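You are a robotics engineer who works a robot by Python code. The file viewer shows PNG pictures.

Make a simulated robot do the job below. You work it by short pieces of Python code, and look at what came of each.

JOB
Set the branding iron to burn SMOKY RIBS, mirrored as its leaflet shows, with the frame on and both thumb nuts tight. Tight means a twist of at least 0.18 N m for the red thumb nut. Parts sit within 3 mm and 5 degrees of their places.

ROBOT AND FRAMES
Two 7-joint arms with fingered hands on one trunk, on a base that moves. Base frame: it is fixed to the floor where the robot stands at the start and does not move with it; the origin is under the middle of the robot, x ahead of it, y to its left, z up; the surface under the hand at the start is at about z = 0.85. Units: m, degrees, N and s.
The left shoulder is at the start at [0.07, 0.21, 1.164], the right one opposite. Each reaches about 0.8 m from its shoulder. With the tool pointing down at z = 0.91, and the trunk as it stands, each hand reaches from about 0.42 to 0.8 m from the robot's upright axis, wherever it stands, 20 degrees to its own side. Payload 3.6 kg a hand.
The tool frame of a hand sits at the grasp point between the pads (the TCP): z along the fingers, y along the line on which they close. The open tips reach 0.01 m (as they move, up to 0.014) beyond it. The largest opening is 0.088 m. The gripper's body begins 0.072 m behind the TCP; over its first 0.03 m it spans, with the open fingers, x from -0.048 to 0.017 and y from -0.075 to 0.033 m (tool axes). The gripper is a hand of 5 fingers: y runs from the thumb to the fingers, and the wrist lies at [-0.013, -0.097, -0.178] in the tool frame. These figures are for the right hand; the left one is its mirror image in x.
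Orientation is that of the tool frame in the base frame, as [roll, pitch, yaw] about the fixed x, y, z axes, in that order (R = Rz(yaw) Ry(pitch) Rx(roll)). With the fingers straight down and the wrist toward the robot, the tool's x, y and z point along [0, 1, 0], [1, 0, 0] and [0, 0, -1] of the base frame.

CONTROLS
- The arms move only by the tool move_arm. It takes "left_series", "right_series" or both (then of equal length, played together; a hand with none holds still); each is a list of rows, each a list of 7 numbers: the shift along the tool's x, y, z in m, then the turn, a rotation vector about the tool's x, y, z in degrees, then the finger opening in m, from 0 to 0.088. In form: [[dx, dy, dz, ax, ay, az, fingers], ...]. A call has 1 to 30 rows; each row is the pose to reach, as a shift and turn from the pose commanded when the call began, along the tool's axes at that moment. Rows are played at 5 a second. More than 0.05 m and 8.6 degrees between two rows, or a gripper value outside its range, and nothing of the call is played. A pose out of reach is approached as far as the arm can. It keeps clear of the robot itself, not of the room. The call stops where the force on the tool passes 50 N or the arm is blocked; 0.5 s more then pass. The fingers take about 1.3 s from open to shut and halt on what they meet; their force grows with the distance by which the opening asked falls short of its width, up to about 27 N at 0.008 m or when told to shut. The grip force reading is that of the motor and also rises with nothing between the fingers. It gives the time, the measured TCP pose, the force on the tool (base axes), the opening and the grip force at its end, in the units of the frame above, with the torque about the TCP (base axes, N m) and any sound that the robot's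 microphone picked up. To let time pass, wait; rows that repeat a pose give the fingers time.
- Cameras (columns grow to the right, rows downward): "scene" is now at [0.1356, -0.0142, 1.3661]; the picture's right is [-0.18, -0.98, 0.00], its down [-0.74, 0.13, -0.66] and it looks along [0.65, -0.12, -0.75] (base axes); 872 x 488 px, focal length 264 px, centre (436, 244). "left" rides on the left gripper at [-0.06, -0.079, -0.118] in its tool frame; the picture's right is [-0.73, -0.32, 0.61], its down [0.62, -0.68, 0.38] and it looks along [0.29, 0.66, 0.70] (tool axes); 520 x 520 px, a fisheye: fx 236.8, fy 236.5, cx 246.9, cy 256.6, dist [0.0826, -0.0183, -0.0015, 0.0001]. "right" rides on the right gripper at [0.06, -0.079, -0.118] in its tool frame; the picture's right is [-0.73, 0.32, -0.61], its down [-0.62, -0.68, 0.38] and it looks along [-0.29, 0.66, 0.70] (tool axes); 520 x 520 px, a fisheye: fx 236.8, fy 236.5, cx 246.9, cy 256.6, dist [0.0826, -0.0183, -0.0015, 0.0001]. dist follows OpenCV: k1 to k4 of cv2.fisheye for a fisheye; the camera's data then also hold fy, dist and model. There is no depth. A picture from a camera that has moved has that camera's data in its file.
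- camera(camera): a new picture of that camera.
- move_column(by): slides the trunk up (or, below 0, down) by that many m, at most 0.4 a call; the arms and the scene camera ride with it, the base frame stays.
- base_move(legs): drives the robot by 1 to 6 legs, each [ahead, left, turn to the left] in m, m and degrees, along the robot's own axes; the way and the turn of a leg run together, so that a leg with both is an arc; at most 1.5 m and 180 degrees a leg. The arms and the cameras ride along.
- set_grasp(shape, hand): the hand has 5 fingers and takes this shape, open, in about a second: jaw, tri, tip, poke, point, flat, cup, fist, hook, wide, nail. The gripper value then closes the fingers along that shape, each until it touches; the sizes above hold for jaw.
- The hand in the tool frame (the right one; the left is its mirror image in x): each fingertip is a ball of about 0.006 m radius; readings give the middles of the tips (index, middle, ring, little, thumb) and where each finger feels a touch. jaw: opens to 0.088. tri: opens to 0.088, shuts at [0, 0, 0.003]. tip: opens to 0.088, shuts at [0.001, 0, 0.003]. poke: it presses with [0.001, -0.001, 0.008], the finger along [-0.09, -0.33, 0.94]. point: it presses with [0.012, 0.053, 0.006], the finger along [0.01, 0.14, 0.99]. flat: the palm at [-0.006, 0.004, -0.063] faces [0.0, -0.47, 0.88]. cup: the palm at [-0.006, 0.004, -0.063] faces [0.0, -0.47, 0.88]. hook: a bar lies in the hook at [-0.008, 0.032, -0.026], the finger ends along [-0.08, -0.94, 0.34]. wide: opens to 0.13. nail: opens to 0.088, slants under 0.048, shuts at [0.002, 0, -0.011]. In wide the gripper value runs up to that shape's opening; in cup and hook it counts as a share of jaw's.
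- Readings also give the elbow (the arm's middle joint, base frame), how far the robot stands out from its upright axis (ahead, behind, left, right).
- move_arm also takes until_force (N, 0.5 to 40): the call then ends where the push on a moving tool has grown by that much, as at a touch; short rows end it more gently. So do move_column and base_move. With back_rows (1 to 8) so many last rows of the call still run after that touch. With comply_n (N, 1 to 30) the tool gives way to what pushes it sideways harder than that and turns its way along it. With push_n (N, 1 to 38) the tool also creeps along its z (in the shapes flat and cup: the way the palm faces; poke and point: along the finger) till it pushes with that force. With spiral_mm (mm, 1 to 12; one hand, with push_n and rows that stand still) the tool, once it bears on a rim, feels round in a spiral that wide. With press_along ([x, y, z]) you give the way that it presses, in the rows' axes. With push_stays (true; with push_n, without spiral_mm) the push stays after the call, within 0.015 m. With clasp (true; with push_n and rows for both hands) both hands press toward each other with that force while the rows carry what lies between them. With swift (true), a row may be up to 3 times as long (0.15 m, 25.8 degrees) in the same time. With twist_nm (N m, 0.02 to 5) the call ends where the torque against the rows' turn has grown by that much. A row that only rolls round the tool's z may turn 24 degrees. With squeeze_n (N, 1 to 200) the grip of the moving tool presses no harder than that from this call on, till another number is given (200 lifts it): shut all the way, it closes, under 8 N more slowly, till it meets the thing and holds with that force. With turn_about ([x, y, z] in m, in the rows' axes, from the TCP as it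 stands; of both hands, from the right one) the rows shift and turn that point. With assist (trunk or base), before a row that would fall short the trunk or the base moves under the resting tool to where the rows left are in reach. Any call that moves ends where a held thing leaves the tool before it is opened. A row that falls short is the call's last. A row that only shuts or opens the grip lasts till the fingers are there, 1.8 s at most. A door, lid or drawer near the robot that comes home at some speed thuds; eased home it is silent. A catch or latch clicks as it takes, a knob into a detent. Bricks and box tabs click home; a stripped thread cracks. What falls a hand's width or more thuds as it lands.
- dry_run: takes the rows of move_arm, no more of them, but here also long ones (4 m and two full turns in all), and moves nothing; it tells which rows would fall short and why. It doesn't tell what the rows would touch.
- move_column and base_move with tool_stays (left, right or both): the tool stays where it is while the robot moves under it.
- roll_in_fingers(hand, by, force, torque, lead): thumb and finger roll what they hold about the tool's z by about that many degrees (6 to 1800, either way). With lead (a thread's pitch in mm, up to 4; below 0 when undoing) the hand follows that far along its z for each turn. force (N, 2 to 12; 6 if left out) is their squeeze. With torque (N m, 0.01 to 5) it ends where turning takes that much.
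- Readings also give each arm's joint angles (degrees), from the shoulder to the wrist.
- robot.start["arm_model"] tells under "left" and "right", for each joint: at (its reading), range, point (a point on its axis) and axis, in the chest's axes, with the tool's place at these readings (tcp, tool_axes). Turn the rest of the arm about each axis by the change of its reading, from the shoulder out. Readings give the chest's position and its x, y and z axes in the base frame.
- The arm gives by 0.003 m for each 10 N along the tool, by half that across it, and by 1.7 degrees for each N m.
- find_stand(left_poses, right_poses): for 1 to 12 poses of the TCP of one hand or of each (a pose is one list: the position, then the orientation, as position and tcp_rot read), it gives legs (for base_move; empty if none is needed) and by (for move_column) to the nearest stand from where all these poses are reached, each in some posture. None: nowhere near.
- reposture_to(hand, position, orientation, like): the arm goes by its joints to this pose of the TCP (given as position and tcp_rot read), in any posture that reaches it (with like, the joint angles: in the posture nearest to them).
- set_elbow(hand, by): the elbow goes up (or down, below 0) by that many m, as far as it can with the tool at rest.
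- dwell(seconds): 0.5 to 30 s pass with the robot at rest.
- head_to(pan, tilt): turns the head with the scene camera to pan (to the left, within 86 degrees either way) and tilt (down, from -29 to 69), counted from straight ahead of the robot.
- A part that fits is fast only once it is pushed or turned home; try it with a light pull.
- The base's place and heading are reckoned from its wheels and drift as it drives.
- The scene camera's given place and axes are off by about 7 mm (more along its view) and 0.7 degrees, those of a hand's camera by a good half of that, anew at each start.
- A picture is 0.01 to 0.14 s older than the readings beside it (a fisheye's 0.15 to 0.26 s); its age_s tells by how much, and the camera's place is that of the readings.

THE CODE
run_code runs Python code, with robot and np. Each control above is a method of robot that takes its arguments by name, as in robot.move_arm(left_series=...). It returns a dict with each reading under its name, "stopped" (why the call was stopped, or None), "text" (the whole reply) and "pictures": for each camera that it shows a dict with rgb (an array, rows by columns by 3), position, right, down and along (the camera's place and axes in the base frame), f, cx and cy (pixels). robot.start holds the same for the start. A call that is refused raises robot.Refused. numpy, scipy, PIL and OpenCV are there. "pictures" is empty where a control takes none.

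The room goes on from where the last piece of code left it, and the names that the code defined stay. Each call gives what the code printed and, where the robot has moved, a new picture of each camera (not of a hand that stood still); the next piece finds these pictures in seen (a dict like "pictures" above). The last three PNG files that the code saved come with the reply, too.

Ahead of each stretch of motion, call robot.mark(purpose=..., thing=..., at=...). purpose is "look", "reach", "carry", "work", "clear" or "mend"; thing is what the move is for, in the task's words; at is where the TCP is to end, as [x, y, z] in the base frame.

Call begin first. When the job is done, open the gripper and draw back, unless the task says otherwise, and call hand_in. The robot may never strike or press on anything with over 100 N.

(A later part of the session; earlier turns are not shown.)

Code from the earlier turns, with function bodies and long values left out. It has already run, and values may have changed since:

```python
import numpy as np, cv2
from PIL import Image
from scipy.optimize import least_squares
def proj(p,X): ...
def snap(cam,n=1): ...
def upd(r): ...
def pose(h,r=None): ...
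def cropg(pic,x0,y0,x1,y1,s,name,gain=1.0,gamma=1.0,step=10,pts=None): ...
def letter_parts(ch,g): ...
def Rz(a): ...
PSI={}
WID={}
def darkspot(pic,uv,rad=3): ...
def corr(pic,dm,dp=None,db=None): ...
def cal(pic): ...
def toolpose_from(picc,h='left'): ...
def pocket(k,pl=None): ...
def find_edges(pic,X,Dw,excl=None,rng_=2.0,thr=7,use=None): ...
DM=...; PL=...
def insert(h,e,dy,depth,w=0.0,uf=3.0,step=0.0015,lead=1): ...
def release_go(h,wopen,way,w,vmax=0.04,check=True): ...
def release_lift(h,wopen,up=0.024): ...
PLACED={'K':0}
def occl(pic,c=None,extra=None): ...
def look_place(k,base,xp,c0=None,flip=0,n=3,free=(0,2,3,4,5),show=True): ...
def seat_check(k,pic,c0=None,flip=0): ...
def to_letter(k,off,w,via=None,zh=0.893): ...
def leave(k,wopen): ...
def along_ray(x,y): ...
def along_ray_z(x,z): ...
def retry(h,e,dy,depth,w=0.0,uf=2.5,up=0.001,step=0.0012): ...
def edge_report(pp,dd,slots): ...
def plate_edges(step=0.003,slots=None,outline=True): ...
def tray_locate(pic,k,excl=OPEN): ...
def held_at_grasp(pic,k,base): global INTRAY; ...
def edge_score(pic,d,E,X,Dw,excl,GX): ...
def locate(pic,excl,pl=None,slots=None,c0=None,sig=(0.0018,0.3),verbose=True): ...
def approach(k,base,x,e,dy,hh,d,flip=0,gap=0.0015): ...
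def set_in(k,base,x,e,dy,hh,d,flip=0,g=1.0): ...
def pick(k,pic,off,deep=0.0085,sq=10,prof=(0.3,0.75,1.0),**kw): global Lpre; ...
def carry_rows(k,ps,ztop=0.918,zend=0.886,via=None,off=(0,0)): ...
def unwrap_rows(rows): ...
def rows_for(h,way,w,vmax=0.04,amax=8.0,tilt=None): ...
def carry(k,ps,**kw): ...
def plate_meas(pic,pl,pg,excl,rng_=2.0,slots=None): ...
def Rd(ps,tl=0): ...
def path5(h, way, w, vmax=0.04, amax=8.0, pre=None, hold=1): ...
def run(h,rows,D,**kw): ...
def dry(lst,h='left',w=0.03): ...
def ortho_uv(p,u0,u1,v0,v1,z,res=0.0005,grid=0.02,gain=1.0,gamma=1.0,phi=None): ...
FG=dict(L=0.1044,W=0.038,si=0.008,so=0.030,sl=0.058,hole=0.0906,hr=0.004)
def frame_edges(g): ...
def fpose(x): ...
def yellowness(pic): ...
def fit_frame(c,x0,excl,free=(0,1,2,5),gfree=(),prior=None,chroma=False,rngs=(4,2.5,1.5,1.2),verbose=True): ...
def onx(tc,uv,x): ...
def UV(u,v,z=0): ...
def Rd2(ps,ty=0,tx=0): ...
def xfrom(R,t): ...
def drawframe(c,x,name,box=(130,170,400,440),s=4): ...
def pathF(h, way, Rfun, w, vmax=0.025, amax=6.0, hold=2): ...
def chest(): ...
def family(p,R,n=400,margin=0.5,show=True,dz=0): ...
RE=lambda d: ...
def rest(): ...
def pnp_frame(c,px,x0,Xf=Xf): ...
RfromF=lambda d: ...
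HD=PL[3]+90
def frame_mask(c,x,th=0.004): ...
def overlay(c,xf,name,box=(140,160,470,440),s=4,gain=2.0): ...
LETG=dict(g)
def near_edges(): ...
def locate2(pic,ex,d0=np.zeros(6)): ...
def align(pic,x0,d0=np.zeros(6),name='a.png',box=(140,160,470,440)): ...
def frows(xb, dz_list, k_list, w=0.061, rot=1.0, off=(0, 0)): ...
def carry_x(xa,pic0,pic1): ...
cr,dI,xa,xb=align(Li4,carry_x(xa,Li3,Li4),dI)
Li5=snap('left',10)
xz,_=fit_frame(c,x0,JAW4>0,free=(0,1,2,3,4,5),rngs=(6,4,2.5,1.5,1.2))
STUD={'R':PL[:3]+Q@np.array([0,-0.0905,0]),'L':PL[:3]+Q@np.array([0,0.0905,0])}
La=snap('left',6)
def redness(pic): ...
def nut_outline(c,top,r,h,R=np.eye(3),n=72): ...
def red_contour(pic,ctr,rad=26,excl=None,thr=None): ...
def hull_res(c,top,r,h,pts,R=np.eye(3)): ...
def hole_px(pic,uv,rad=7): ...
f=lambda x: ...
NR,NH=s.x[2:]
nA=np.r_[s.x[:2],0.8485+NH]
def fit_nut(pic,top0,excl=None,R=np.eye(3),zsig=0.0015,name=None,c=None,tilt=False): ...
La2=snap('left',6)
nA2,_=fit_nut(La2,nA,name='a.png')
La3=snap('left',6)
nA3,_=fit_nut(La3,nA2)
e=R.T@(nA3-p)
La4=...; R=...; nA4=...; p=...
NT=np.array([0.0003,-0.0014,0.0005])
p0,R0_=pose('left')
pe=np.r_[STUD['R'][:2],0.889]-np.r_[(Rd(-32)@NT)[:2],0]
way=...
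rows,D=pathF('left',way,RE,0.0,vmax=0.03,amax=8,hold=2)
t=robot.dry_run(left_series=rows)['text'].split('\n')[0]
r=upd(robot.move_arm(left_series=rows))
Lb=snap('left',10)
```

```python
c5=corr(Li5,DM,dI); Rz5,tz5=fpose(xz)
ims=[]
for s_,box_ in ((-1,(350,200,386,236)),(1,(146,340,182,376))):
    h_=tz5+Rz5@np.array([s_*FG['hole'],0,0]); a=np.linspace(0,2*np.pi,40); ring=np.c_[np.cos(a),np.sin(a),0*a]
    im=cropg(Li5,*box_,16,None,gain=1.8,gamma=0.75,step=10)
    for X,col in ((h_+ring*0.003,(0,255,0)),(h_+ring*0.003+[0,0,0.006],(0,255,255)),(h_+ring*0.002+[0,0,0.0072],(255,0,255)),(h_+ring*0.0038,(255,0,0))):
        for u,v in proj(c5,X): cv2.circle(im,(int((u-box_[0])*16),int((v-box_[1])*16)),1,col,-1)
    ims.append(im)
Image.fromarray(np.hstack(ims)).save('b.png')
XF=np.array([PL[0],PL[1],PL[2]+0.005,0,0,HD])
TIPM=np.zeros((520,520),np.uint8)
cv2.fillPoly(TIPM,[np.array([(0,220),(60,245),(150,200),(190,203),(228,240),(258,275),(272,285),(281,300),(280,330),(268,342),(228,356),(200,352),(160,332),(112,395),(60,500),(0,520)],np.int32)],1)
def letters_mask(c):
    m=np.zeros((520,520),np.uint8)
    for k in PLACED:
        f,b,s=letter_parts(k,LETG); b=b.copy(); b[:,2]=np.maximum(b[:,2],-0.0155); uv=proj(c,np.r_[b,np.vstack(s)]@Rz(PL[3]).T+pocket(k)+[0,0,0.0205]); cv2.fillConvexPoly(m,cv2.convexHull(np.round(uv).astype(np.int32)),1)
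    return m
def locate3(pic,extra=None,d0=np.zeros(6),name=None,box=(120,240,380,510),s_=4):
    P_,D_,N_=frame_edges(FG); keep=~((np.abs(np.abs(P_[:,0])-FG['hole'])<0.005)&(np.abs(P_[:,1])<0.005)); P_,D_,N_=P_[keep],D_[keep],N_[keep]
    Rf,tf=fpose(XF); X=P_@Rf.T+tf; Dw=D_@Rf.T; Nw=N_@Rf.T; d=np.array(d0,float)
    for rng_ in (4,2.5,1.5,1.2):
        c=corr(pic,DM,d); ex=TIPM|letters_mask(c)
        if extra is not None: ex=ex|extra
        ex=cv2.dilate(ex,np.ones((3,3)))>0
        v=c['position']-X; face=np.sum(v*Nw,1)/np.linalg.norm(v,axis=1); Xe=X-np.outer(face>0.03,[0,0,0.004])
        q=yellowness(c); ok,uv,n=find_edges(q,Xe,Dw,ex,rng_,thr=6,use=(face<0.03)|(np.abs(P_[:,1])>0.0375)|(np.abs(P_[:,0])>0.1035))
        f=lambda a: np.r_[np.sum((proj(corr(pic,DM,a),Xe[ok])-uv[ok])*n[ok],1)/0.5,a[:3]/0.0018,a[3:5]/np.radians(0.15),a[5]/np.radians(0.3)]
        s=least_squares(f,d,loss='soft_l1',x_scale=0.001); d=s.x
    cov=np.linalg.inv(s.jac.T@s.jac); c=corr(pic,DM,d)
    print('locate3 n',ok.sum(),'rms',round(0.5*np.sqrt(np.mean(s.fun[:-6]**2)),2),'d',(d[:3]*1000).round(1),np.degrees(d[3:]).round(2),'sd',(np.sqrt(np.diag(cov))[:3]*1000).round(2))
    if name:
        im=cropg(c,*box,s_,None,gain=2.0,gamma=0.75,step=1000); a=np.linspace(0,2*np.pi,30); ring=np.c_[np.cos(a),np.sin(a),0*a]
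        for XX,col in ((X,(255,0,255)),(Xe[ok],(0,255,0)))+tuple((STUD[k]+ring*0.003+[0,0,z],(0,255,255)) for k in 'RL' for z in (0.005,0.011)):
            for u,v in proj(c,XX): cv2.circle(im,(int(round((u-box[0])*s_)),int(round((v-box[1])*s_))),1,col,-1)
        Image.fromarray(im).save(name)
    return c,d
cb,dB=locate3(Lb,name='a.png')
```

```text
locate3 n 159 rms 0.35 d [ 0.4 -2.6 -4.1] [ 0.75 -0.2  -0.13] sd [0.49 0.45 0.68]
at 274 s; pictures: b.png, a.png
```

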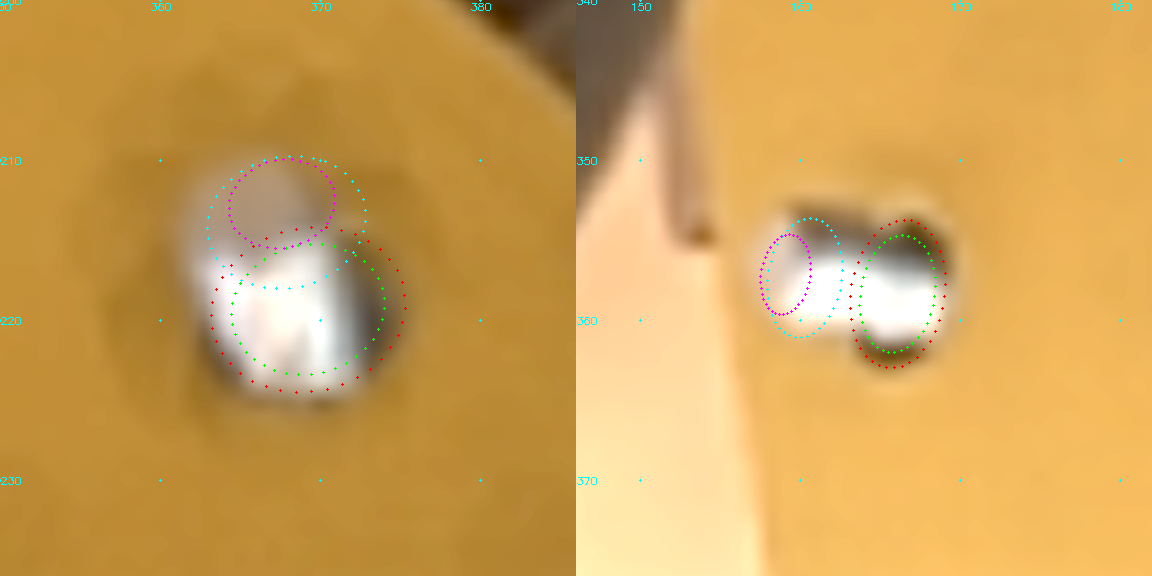

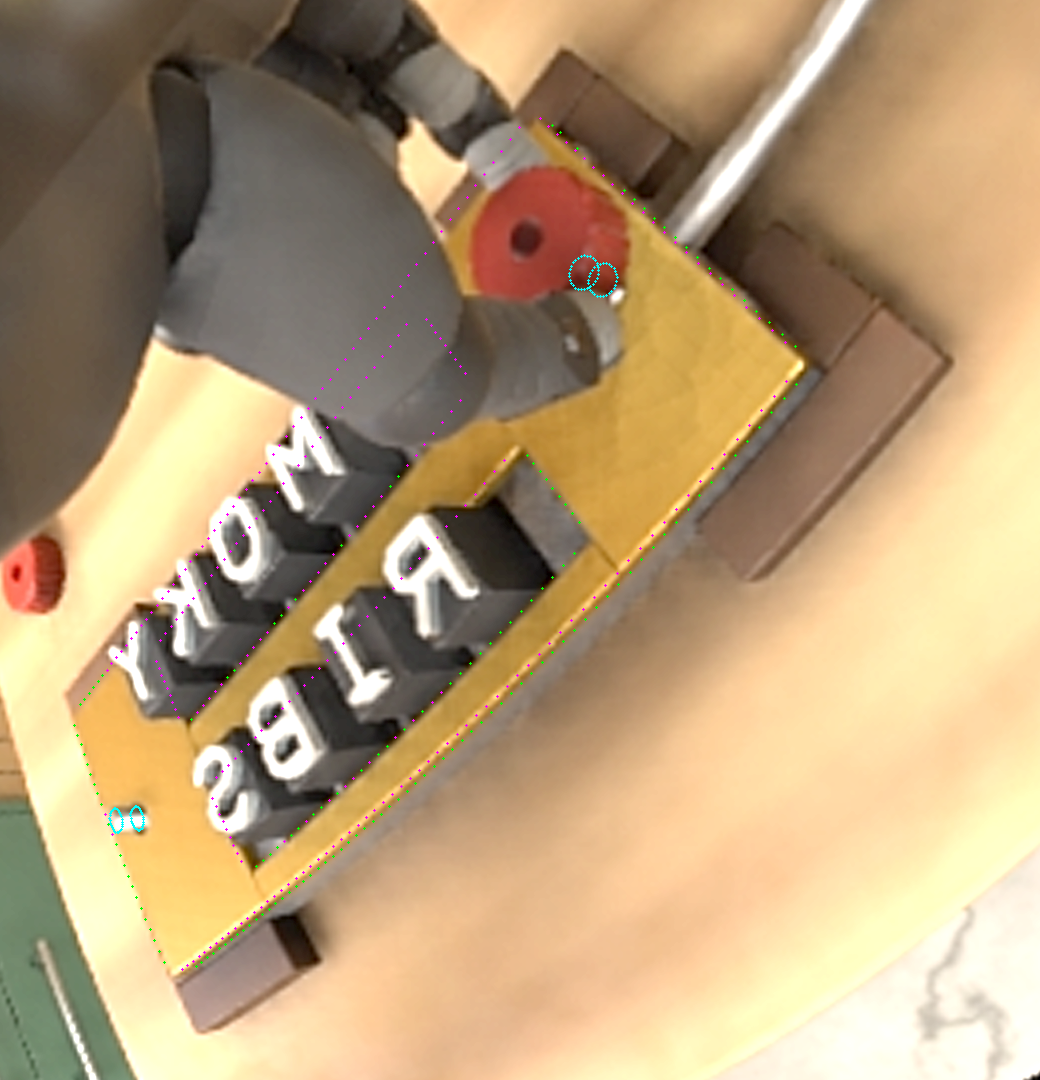

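```python
cropg(Lb,225,250,345,390,8,'a.png',gain=2.3,gamma=0.8,step=10)
```

```text
at 274 s; pictures: a.png
```

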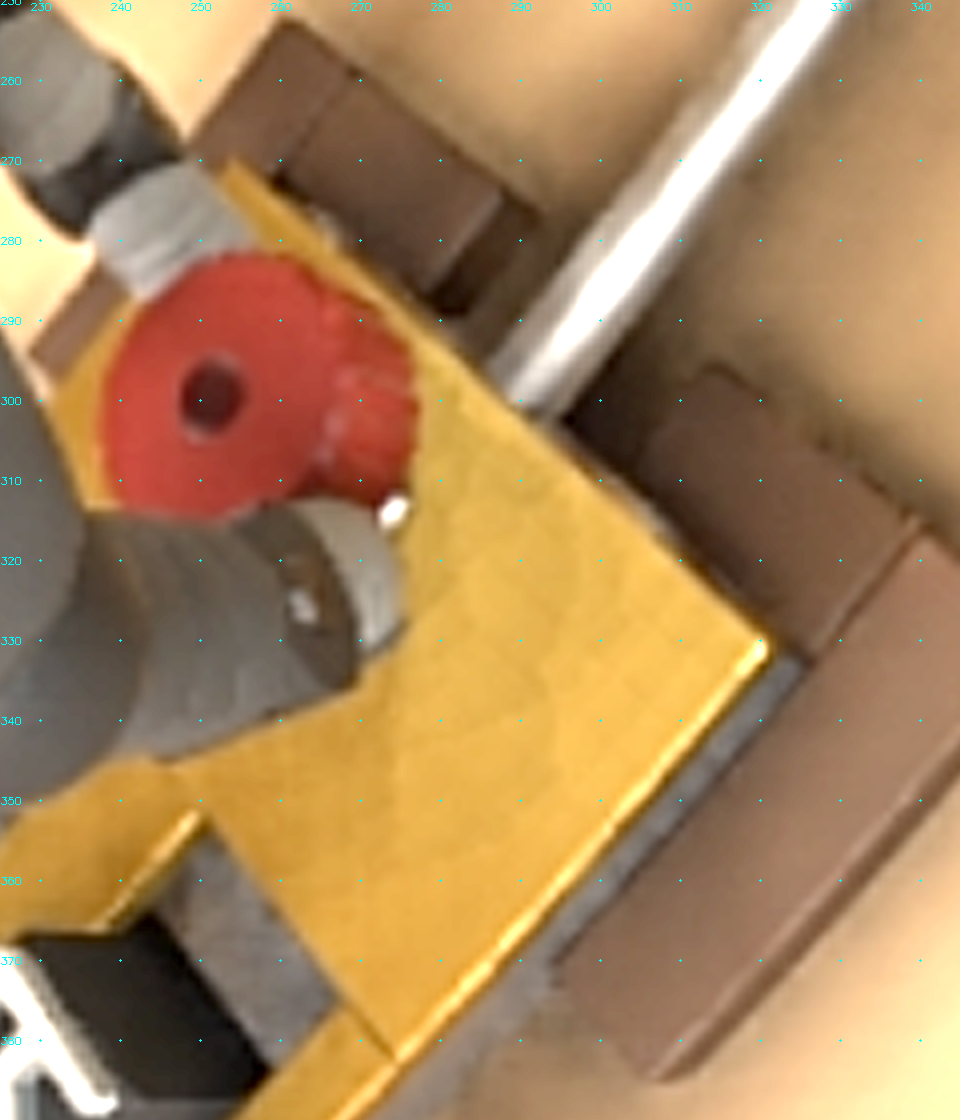

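```python
XF=np.r_[PL[:3]+Rz(PL[3])@np.array([-0.0003,-0.0008,0.005]),0,0,HD+0.2]
def loc_pts(pic,Xl,px,rs=0.12):
    Rf,tf=fpose(XF); X=np.array(Xl)@Rf.T+tf; px=np.array(px,float); pc=cal(pic)['position']
    f=lambda a: np.r_[(proj(corr(pic,DM,a),X)-px).ravel()/0.4,a[:3]/0.003,a[3:5]/np.radians(rs),a[5]/np.radians(0.4)]
    s=least_squares(f,np.zeros(6),x_scale=0.001); d=s.x
    print('d',(d[:3]*1000).round(1),np.degrees(d[3:]).round(2),'res px',(0.4*s.fun[:-6]).round(1)); return corr(pic,DM,d),d
L_,W_,sl_,si_,so_=[FG[k] for k in ('L','W','sl','si','so')]
cb,dB=loc_pts(Lb,[(-L_+0.0004,W_-0.0004,-0.0002),(-sl_,W_-0.0004,-0.0002),(-L_,-W_,0),(-sl_,si_-0.0003,-0.0002),(-sl_,so_,0)],[(320,331),(274.7,382),(254,269.6),(250.3,351.7),(267,374.5)])
print('stud base px',proj(cb,STUD['R']+[0,0,0.005]),'left',proj(cb,STUD['L']+[0,0,0.005]))
def nut_vs_stud(pic,c,k,nt_z=0.0005,name=None):
    pc,Rc=toolpose_from(c); top0=pc+Rc@np.array([0.0003,-0.0014,nt_z])
    top,Rn=fit_nut(pic,top0,c=c,zsig=0.0006,name=name,tilt=True)
    bot=top-Rn[:,2]*NH; e=bot-(STUD[k]+[0,0,0.0122])
    print('nut top in tool',(Rc.T@(top-pc)*1000).round(1),'bottom - stud tip (base xyz) mm',(e*1000).round(1)); return e,top,Rn
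e,top,Rn=nut_vs_stud(Lb,cb,'R',name='a.png')
```

```text
d [-0.5 -2.6 -0.4] [-0.03 -0.02  0.  ] res px [-0.1  0.2 -0.2  0.5 -0.3  0.1 -0.3 -0.6  0.8 -0.2]
stud base px [270.4113 312.209 ] left [153.4377 444.1435]
nut top [0.5004 0.1452 0.8897] tilt [3.  0.5] n 72 med res 0.27
nut top in tool [0.5 1.  0.9] bottom - stud tip (base xyz) mm [ 1.1 -3.   5.7]
at 274 s; pictures: a.png
```

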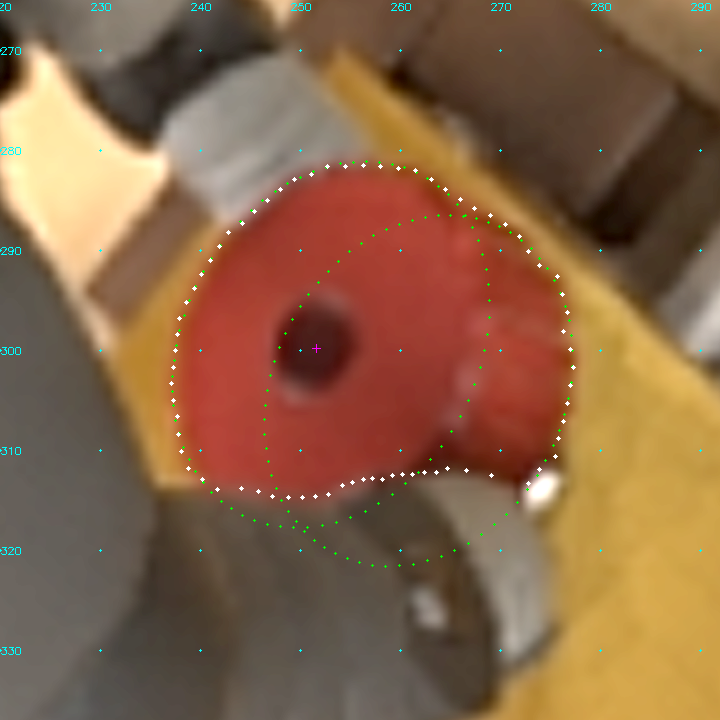

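```python
for nm,pic in (('La',La),('La2',La2),('La3',La3),('La4',La4),('Lb',Lb)):
    c=cal(pic); pc,Rc=toolpose_from(c); t0={'La':nA,'La2':nA2,'La3':nA3,'La4':nA4,'Lb':pc+Rc@np.array([0,0.0004,0])}[nm]
    for zs in (0.005,):
        top,Rn=fit_nut(pic,t0,zsig=zs,tilt=True); print(nm,'in tool',(Rc.T@(top-pc)*1000).round(1),'tool z',pc[2].round(4),'hole px',hole_px(pic,darkspot(pic,proj(c,top),rad=6)).round(2))
```

```text
nut top [0.6073 0.0484 0.8593] tilt [1.1 0.6] n 72 med res 0.12
La in tool [ 1.3  1.7 21.2] tool z 0.8805 hole px [267.47 306.09]
nut top [0.607  0.0467 0.8607] tilt [-0.7  2.1] n 72 med res 0.14
La2 in tool [-3.8  1.1 -0.8] tool z 0.8599 hole px [255.43 294.44]
nut top [0.6049 0.0465 0.8592] tilt [-0.5  1.2] n 72 med res 0.18
La3 in tool [ 0.2  0.5 -0.1] tool z 0.8591 hole px [251.79 298.92]
nut top [0.6053 0.0474 0.8578] tilt [ 0.3 -1.8] n 72 med res 0.18
La4 in tool [1.1 0.3 1.3] tool z 0.8591 hole px [251.62 300.71]
nut top [0.5013 0.1479 0.8894] tilt [ 3.7 -0.6] n 72 med res 0.27
Lb in tool [0.7 1.4 1.6] tool z 0.891 hole px [251.61 299.77]
at 274 s; pictures: none, as the robot has not moved
```

```python
def fine(dp,ks=(0.35,0.75,1,1,1),w=0.0,uf=3,dpsi=0):
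    p0,R0=pose('left'); rows=[[*map(float,R0.T@(np.array(dp)*k)),0,0,float(-dpsi*k),w] for k in ks]
    r=upd(robot.move_arm(left_series=rows,until_force=uf)); print(r['stopped'],r['left_position'],r['left_tcp_rot'],'w',r['left_width'],'F',r['left_ft_force']); return r
r=fine([-0.00045,0.0034,-0.0035])
Lb2=snap('left',10)
c=corr(Lb2,DM,dB); Rf,tf=fpose(XF)
XL=np.array([(-L_+0.0004,W_-0.0004,-0.0002),(-sl_,W_-0.0004,-0.0002),(-L_,-W_,0),(-sl_,si_-0.0003,-0.0002),(-sl_,so_,0)])
pp=proj(c,XL@Rf.T+tf); print(pp.round(1))
cropg(Lb2,225,250,345,390,8,'a.png',gain=2.3,gamma=0.8,step=10,pts=pp)
```

```text
None [0.4997, 0.1513, 0.8864] [-179.7, -0.1, 57.9] w 0.0207 F [0.1, -0.2, -0.2]
[[318.7 324.7]
 [272.8 377.5]
 [251.9 264.1]
 [248.1 345.9]
 [266.  369.2]]
at 275 s; pictures: scene, left, a.png
```

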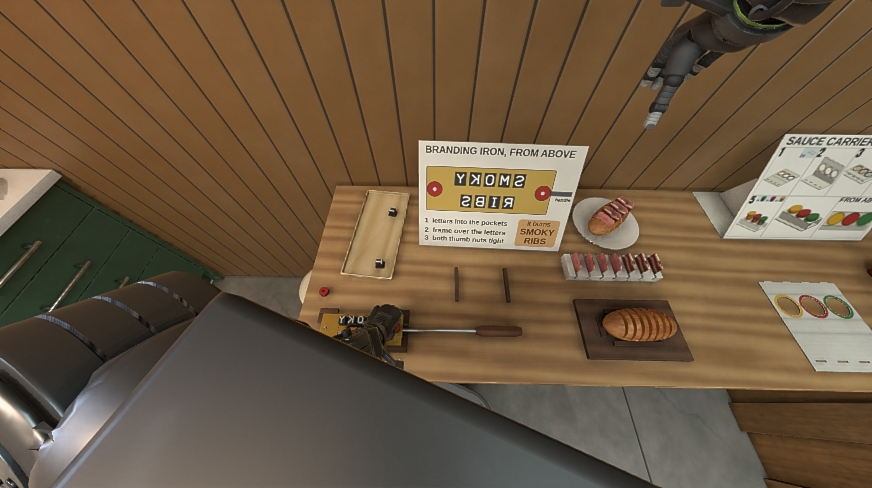

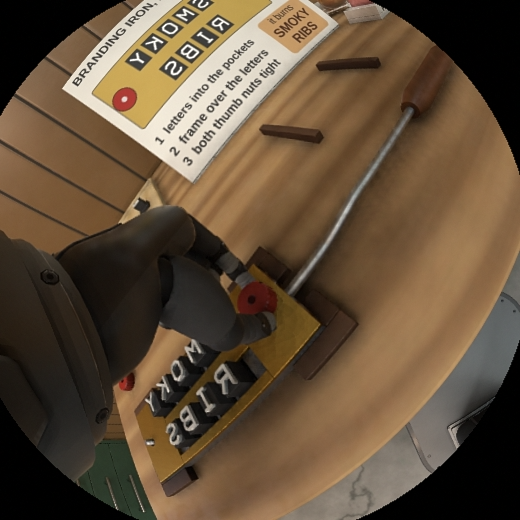

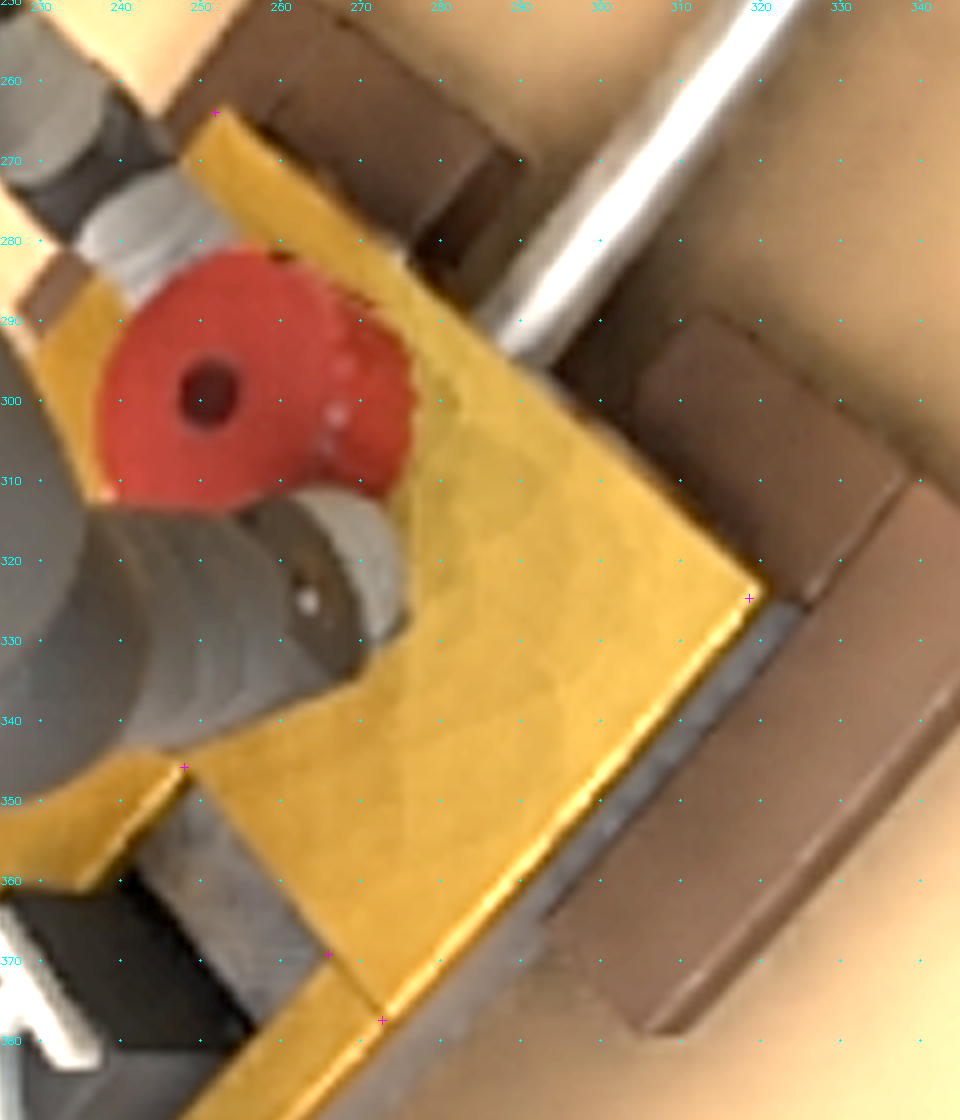

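```python
def nut_vs_stud(pic,c,k,nt_z=0.0,name=None):
    pc,Rc=toolpose_from(c); top0=pc+Rc@np.array([0.0,0.0004,nt_z])
    top,Rn=fit_nut(pic,top0,c=c,zsig=0.0001,name=name,tilt=True)
    ax=Rn[:,2]+[0,0,1]; ax/=np.linalg.norm(ax); bot=top-ax*NH; e=bot-(STUD[k]+[0,0,0.0122])
    print('nut top in tool',(Rc.T@(top-pc)*1000).round(1),'bottom - stud tip (base xyz) mm',(e*1000).round(1)); return e,top,Rn
cb,dB=loc_pts(Lb2,XL,[(319.2,324.2),(273.3,377.2),(252.4,263.0),(248.3,345.9),(266,369.5)])
e,top,Rn=nut_vs_stud(Lb2,cb,'R',name='a.png')
```

```text
d [ 0.3 -2.3 -1.4] [-0.01 -0.01  0.09] res px [ 0.2  0.1 -0.2  0.3 -0.3  0.2 -0.1 -0.3  0.3 -0.4]
nut top [0.4998 0.1492 0.8858] tilt [1.5 1.5] n 72 med res 0.24
nut top in tool [0.5 0.7 0. ] bottom - stud tip (base xyz) mm [0.5 0.5 1.8]
at 275 s; pictures: a.png
```

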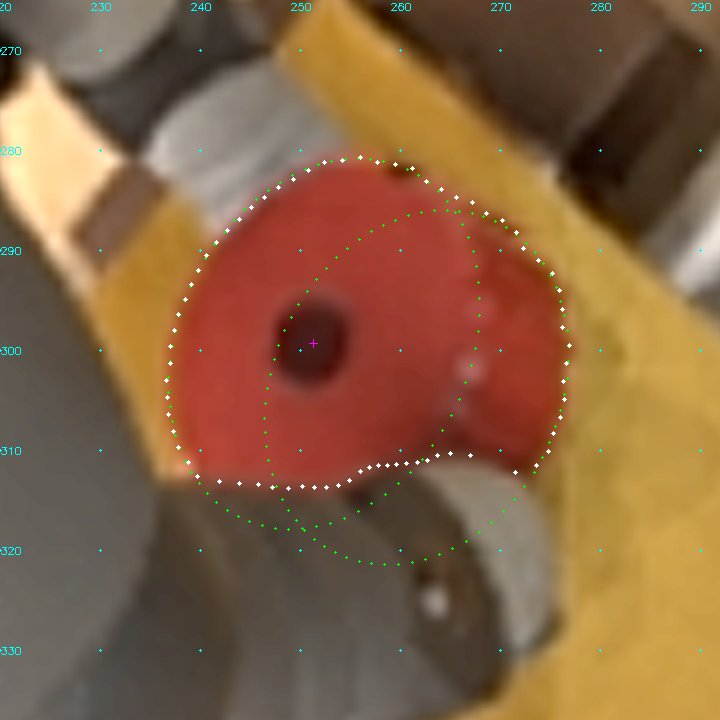

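```python
r=insert('left',(-0.0004,-0.0004),0,0.008,w=0.0,uf=2.5,step=0.001)
print(r['text'][:560])
Lb3=snap('left',10)
def auto_reg(pic,ref,cref,XLs,half=7):
    # track the chosen frame points from a registered picture into this one, then register
    Rf,tf=fpose(XF); X=XLs@Rf.T+tf; c=cal(pic); out=[]; use=[]
    for i,x in enumerate(X):
        g_=np.arange(-half,half+0.1,0.5)*1e-3; U,V=np.meshgrid(g_,g_); g2=np.arange(-half-5,half+5.1,0.5)*1e-3; U2,V2=np.meshgrid(g2,g2)
        def patch(cc,U,V):
            uv=proj(cc,x+np.stack([U,V,0*U],-1)).astype(np.float32); return cv2.remap(cc['rgb'],uv[...,0],uv[...,1],cv2.INTER_CUBIC).astype(np.float32)
        m=cv2.matchTemplate(patch(c,U2,V2),patch(cref,U,V),cv2.TM_CCOEFF_NORMED); j,k=np.unravel_index(m.argmax(),m.shape)
        if 0<j<m.shape[0]-1 and 0<k<m.shape[1]-1 and m.max()>0.75:
            sub=lambda a,b,c_:0.5*(a-c_)/(a-2*b+c_); dy=(j+sub(*m[j-1:j+2,k])-10)*0.5e-3; dx=(k+sub(*m[j,k-1:k+2])-10)*0.5e-3
            out.append(proj(c,x+[dx,dy,0])); use.append(i)
    print('tracked',use); return loc_pts(pic,XLs[use],out)
cb2=cb
cb3,dB3=auto_reg(Lb3,Lb2,cb2,XL,half=5)
e,top,Rn=nut_vs_stud(Lb3,cb3,'R',name='a.png')
```

```text
stop stopped in row 7 (left hand): the force on the tool changed by as much as was asked; the commanded pose now lies on the row's line, as far along as the tool got pos [0.4999, 0.1489, 0.8825] sank mm 3.9 w 0.0218 F [1.5, 0.8, -1.7] []
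time_s: 276.8
left_position: [0.4999, 0.1489, 0.8825]
left_tcp_rot: [-179.8, -0.1, 57.9]
left_ft_force: [1.5, 0.8, -1.7]
left_moment: [-0.01, 0.02, 0.02]
left_width: 0.0218
left_finger_force: 10.0
left_shape: tip
left_fingertips: [[-0.0014, 0.0161, 0.0032], [0.0076, -0.0018, -0.0492], [0.0211, -0.0039, -0.0547], [0.0312, -0.0046, -0.059], [-0.0004, -0.0158, 0.0017]]
left_touch: [[-0.0007, 0.0135, 0.0028], -, -, -, [0.0002, -0.0118, 0.0018]]
left_joint angles: [-38.0, 36.3, -29.9, 127.3, -27.0, -55.0, 61.3]
left_elbow: [0.3727, 0.4824, 1.1587]
right_posit
tracked [0, 1, 2, 3, 4]
d [-0.5 -3.7 -0.8] [-0.02 -0.03  0.23] res px [ 0.4  0.2  0.  -0.1 -0.4  0.3 -0.1 -0.1  0.  -0.2]
nut top [0.5003 0.1482 0.8812] tilt [2.3 1.2] n 72 med res 0.25
nut top in tool [0.7 0.6 0. ] bottom - stud tip (base xyz) mm [ 1.  -0.4 -2.8]
at 277 s; pictures: scene, left, a.png
```

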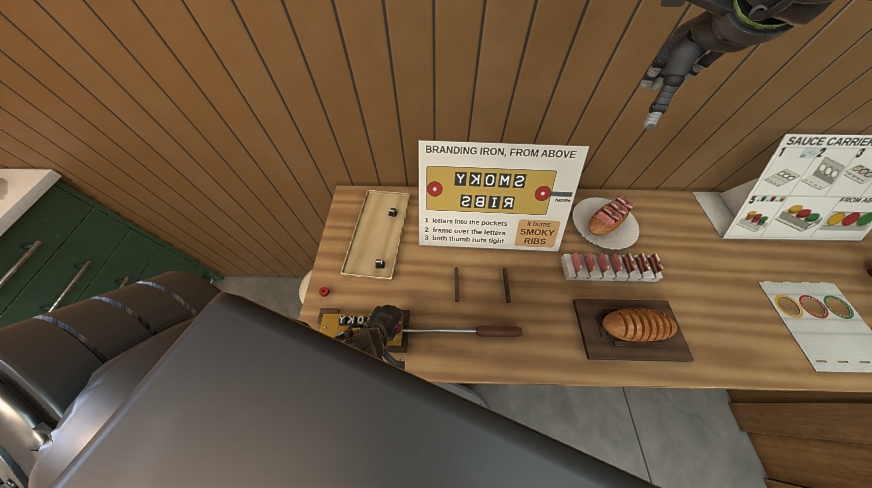

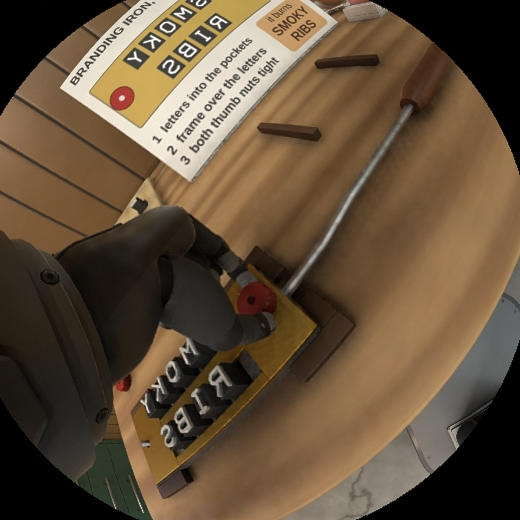

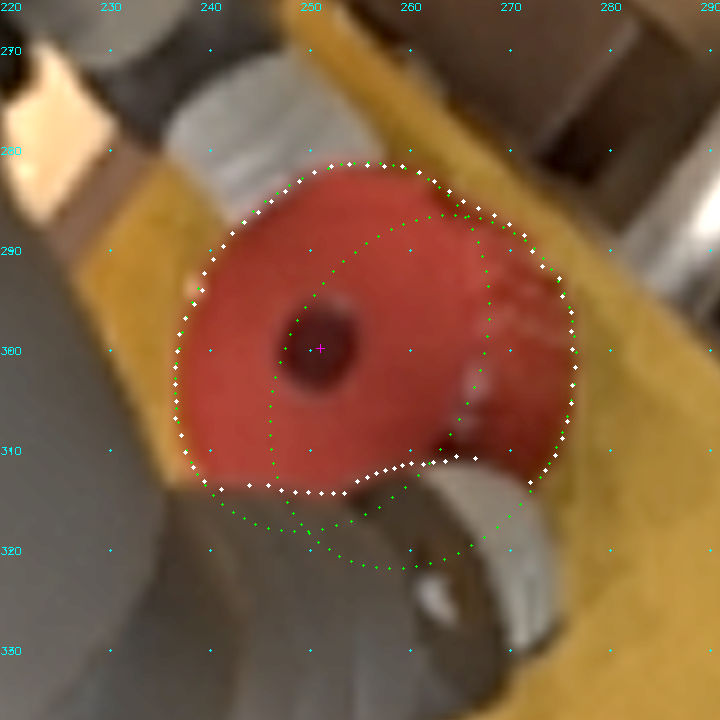

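```python
robot.mark(purpose='work',thing='red thumb nut',at=[*map(float,STUD['R'][:2]),0.878])
r=upd(robot.roll_in_fingers(hand='left',by=360,force=6,torque=0.25,lead=2.0)); print(r['stopped']); print(r['text'])
Lb4=snap('left',10)
cb4,dB4=auto_reg(Lb4,Lb2,cb2,XL,half=5)
def nut_height(pic,c,k,z0,name=None):
    hp=hole_px(pic,darkspot(pic,proj(c,np.r_[STUD[k][:2],z0]),rad=5))
    s=least_squares(lambda z:(proj(c,np.r_[STUD[k][:2],z[0]])-hp),[z0],x_scale=1e-3)
    top,Rn=fit_nut(pic,np.r_[STUD[k][:2],s.x[0]],c=c,zsig=0.002,name=name)
    print('on the stud axis: top z %.4f (res px %s); over the frame %.1f mm'%(s.x[0],s.fun.round(1),(s.x[0]-XF[2])*1000)); return s.x[0]
print('before'); zb=nut_height(Lb3,cb3,'R',0.881)
print('after'); za=nut_height(Lb4,cb4,'R',0.879,name='a.png')
```

```text
None
time_s: 299.3
left_position: [0.4987, 0.15, 0.8801]
left_tcp_rot: [-179.7, -0.1, 57.9]
left_ft_force: [0.3, -0.1, -0.2]
left_moment: [-0.02, 0.01, 0.0]
left_width: 0.029
left_finger_force: 0.0
left_shape: tip
left_fingertips: [[-0.0012, 0.0209, 0.0044], [0.0067, -0.0031, -0.0427], [0.0209, -0.0048, -0.0494], [0.0309, -0.0063, -0.0547], [-0.0004, -0.0207, 0.002]]
left_joint angles: [-38.1, 36.3, -29.9, 127.0, -27.1, -54.7, 61.4]
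left_elbow: [0.3727, 0.4824, 1.1587]
right_position: [0.5984, -0.2755, 1.3415]
right_tcp_rot: [-179.9, 0.0, 54.7]
right_ft_force: [-1.0, -0.3, 0.4]
right_moment: [0.0, 0.0, 0.01]
right_width: 0.0878
right_finger_force: 0.0
right_shape: jaw
right_fingertips: [[0.0045, 0.0494, 0.0016], [-0.009, 0.05, 0.0031], [-0.0225, 0.0499, 0.0], [-0.0359, 0.0485, -0.0161], [0.0001, -0.0502, 0.0007]]
right_joint angles: [126.0, 34.1, -110.0, 100.6, -94.8, 70.0, -112.6]
right_elbow: [0.2337, -0.331, 1.5223]
trunk travel left (down, up): [-0.908, 0.032]
robot x, y, heading: [0.2079, 0.1312, -35.2]
stands out: [0.623, 0.267, 0.455, 0.431]
chest position: [0.2055, 0.1337, 1.3719]
chest axes: [[0.8147, -0.5799, -0.0015], [0.5799, 0.8147, -0.0002], [0.0013, -0.0007, 1.0]]
head pan, tilt: [21.9, 58.0]
fingers rolled: 359.0
strokes: 11
tracked [0, 1, 2, 4]
d [ 0.8 -3.  -0.3] [-0.02 -0.04  0.3 ] res px [ 0.3  0.2  0.1 -0.2 -0.5  0.1 -0.  -0.2]
before
nut top [0.5004 0.1484 0.881 ] tilt [0. 0.] n 72 med res 0.28
on the stud axis: top z 0.8828 (res px [-0.2  0.5]); over the frame 16.5 mm
after
nut top [0.5005 0.1484 0.8798] tilt [-0.  0.] n 72 med res 0.24
on the stud axis: top z 0.8817 (res px [-0.2  0.5]); over the frame 15.4 mm
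at 299 s; pictures: scene, left, a.png
```

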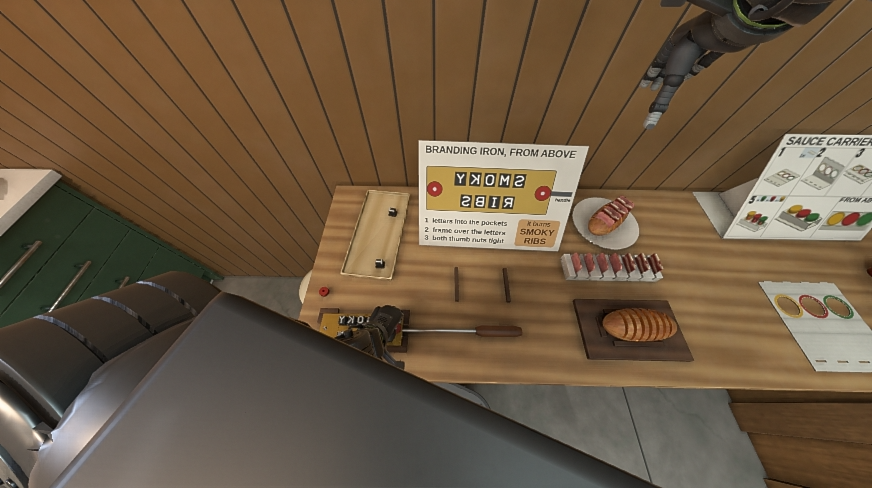

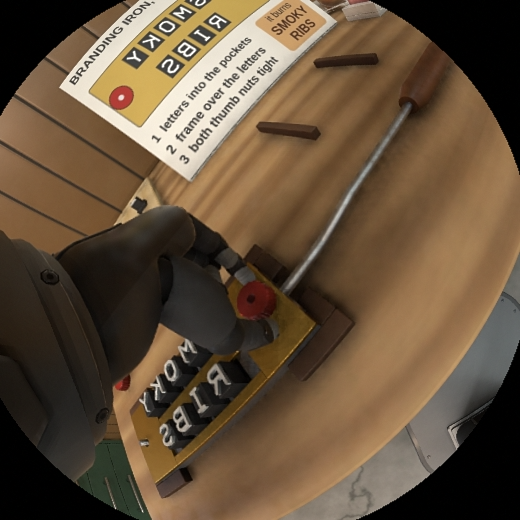

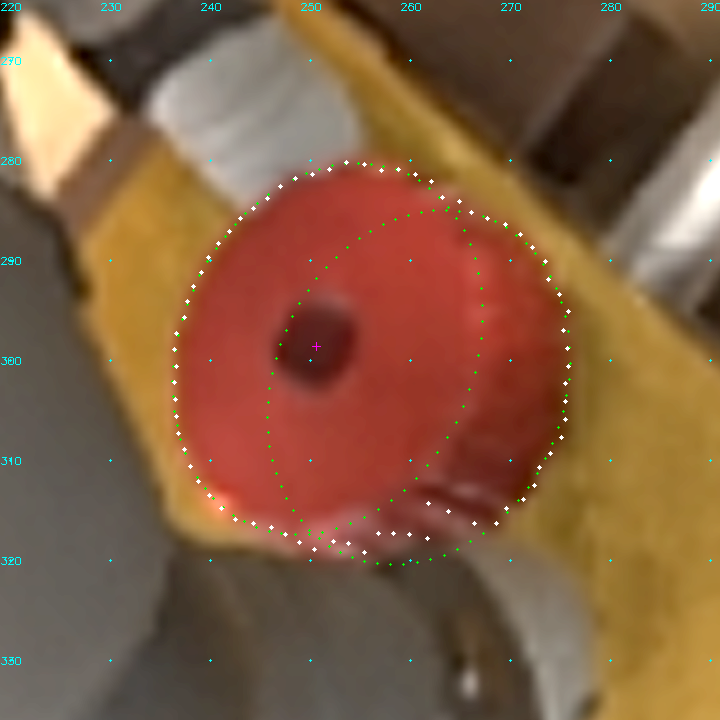

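```python
r=upd(robot.roll_in_fingers(hand='left',by=980,force=6,torque=0.27,lead=0.75)); print(r['stopped']); print(r['text'][:420]); print(r['text'][-260:])
Lb5=snap('left',10)
cb5,dB5=auto_reg(Lb5,Lb2,cb2,XL,half=5)
za=nut_height(Lb5,cb5,'R',0.878,name='a.png')
```

```text
None
time_s: 363.6
left_position: [0.4892, 0.1525, 0.8836]
left_tcp_rot: [179.8, 0.1, -59.9]
left_ft_force: [0.6, -0.4, 0.0]
left_mean force: [-0.79, 1.73, 0.41]
left_moment: [0.0, -0.05, 0.03]
left_width: 0.0329
left_finger_force: 0.0
left_shape: tip
left_fingertips: [[-0.0005, 0.0213, 0.0047], [0.008, -0.003, -0.0389], [0.0211, -0.0046, -0.0466], [0.0315, -0.0072, -0.0524], [-0.0005, -0.0232, 0.0026]]
left_touch: [-, -,
 [0.208, 0.1312, -35.2]
stands out: [0.623, 0.267, 0.539, 0.431]
chest position: [0.2076, 0.1331, 1.3732]
chest axes: [[0.8147, -0.5799, -0.0026], [0.5799, 0.8147, -0.0008], [0.0026, -0.0008, 1.0]]
head pan, tilt: [21.9, 58.0]
fingers rolled: 980.0
strokes: 27
tracked [2, 4]
d [-1.7 -1.6 -1.2] [ 0.    0.01 -0.  ] res px [ 0.1 -0.  -0.1  0. ]
nut top [0.499  0.1466 0.8761] tilt [0. 0.] n 35 med res 0.16
on the stud axis: top z 0.8791 (res px [ 1.1 -3.2]); over the frame 12.8 mm
at 364 s; pictures: scene, left, a.png
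```

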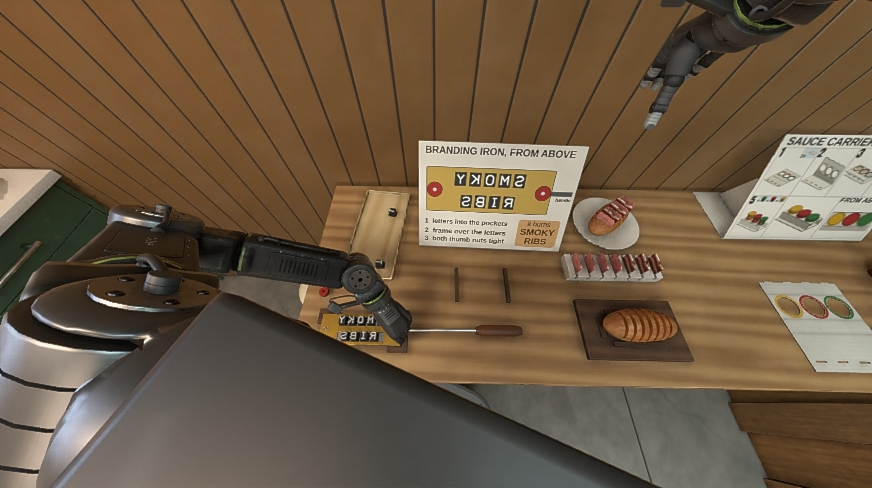

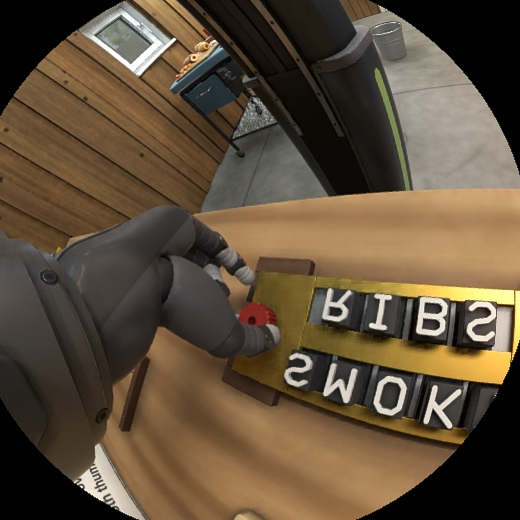

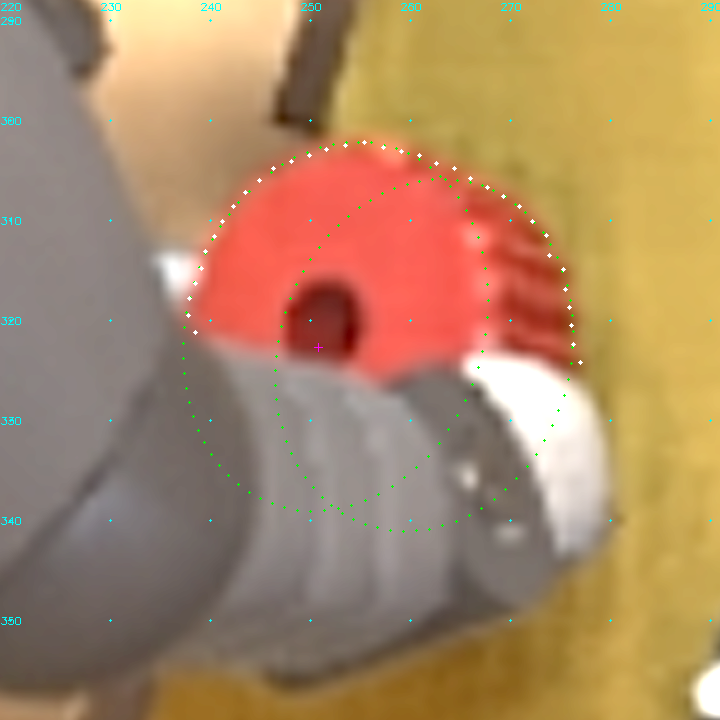

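```python
print(r['text'])
Image.fromarray(cv2.resize(Lb5['rgb'],None,fx=2,fy=2,interpolation=cv2.INTER_CUBIC)).save('a.png')
c=cal(Lb5); Rf,tf=fpose(XF)
im=cropg(Lb5,200,240,520,460,4,None,gain=1.4,gamma=0.85,step=20)
for u,v in proj(c,frame_edges(FG)[0]@Rf.T+tf): cv2.circle(im,(int((u-200)*4),int((v-240)*4)),1,(255,0,255),-1)
Image.fromarray(im).save('b.png')
```

```text
time_s: 363.6
left_position: [0.4892, 0.1525, 0.8836]
left_tcp_rot: [179.8, 0.1, -59.9]
left_ft_force: [0.6, -0.4, 0.0]
left_mean force: [-0.79, 1.73, 0.41]
left_moment: [0.0, -0.05, 0.03]
left_width: 0.0329
left_finger_force: 0.0
left_shape: tip
left_fingertips: [[-0.0005, 0.0213, 0.0047], [0.008, -0.003, -0.0389], [0.0211, -0.0046, -0.0466], [0.0315, -0.0072, -0.0524], [-0.0005, -0.0232, 0.0026]]
left_touch: [-, -, -, -, [0.0032, -0.0201, 0.0046]]
left_joint angles: [30.1, 63.3, -86.4, 114.5, 83.2, -41.8, -78.2]
left_elbow: [0.6014, 0.431, 1.2307]
right_position: [0.5993, -0.2754, 1.341]
right_tcp_rot: [-179.9, 0.1, 54.7]
right_ft_force: [0.6, -0.4, 0.1]
right_mean force: [0.11, 0.04, -0.28]
right_moment: [0.02, -0.01, -0.01]
right_width: 0.0878
right_finger_force: 0.1
right_shape: jaw
right_fingertips: [[0.0045, 0.0494, 0.0016], [-0.009, 0.05, 0.0031], [-0.0225, 0.0499, 0.0], [-0.0359, 0.0485, -0.0161], [0.0001, -0.0502, 0.0007]]
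right_joint angles: [126.1, 34.2, -110.0, 100.9, -94.8, 70.1, -112.4]
right_elbow: [0.2377, -0.3276, 1.5227]
trunk travel left (down, up): [-0.908, 0.032]
robot x, y, heading: [0.208, 0.1312, -35.2]
stands out: [0.623, 0.267, 0.539, 0.431]
chest position: [0.2076, 0.1331, 1.3732]
chest axes: [[0.8147, -0.5799, -0.0026], [0.5799, 0.8147, -0.0008], [0.0026, -0.0008, 1.0]]
head pan, tilt: [21.9, 58.0]
fingers rolled: 980.0
strokes: 27
at 364 s; pictures: a.png, b.png
```

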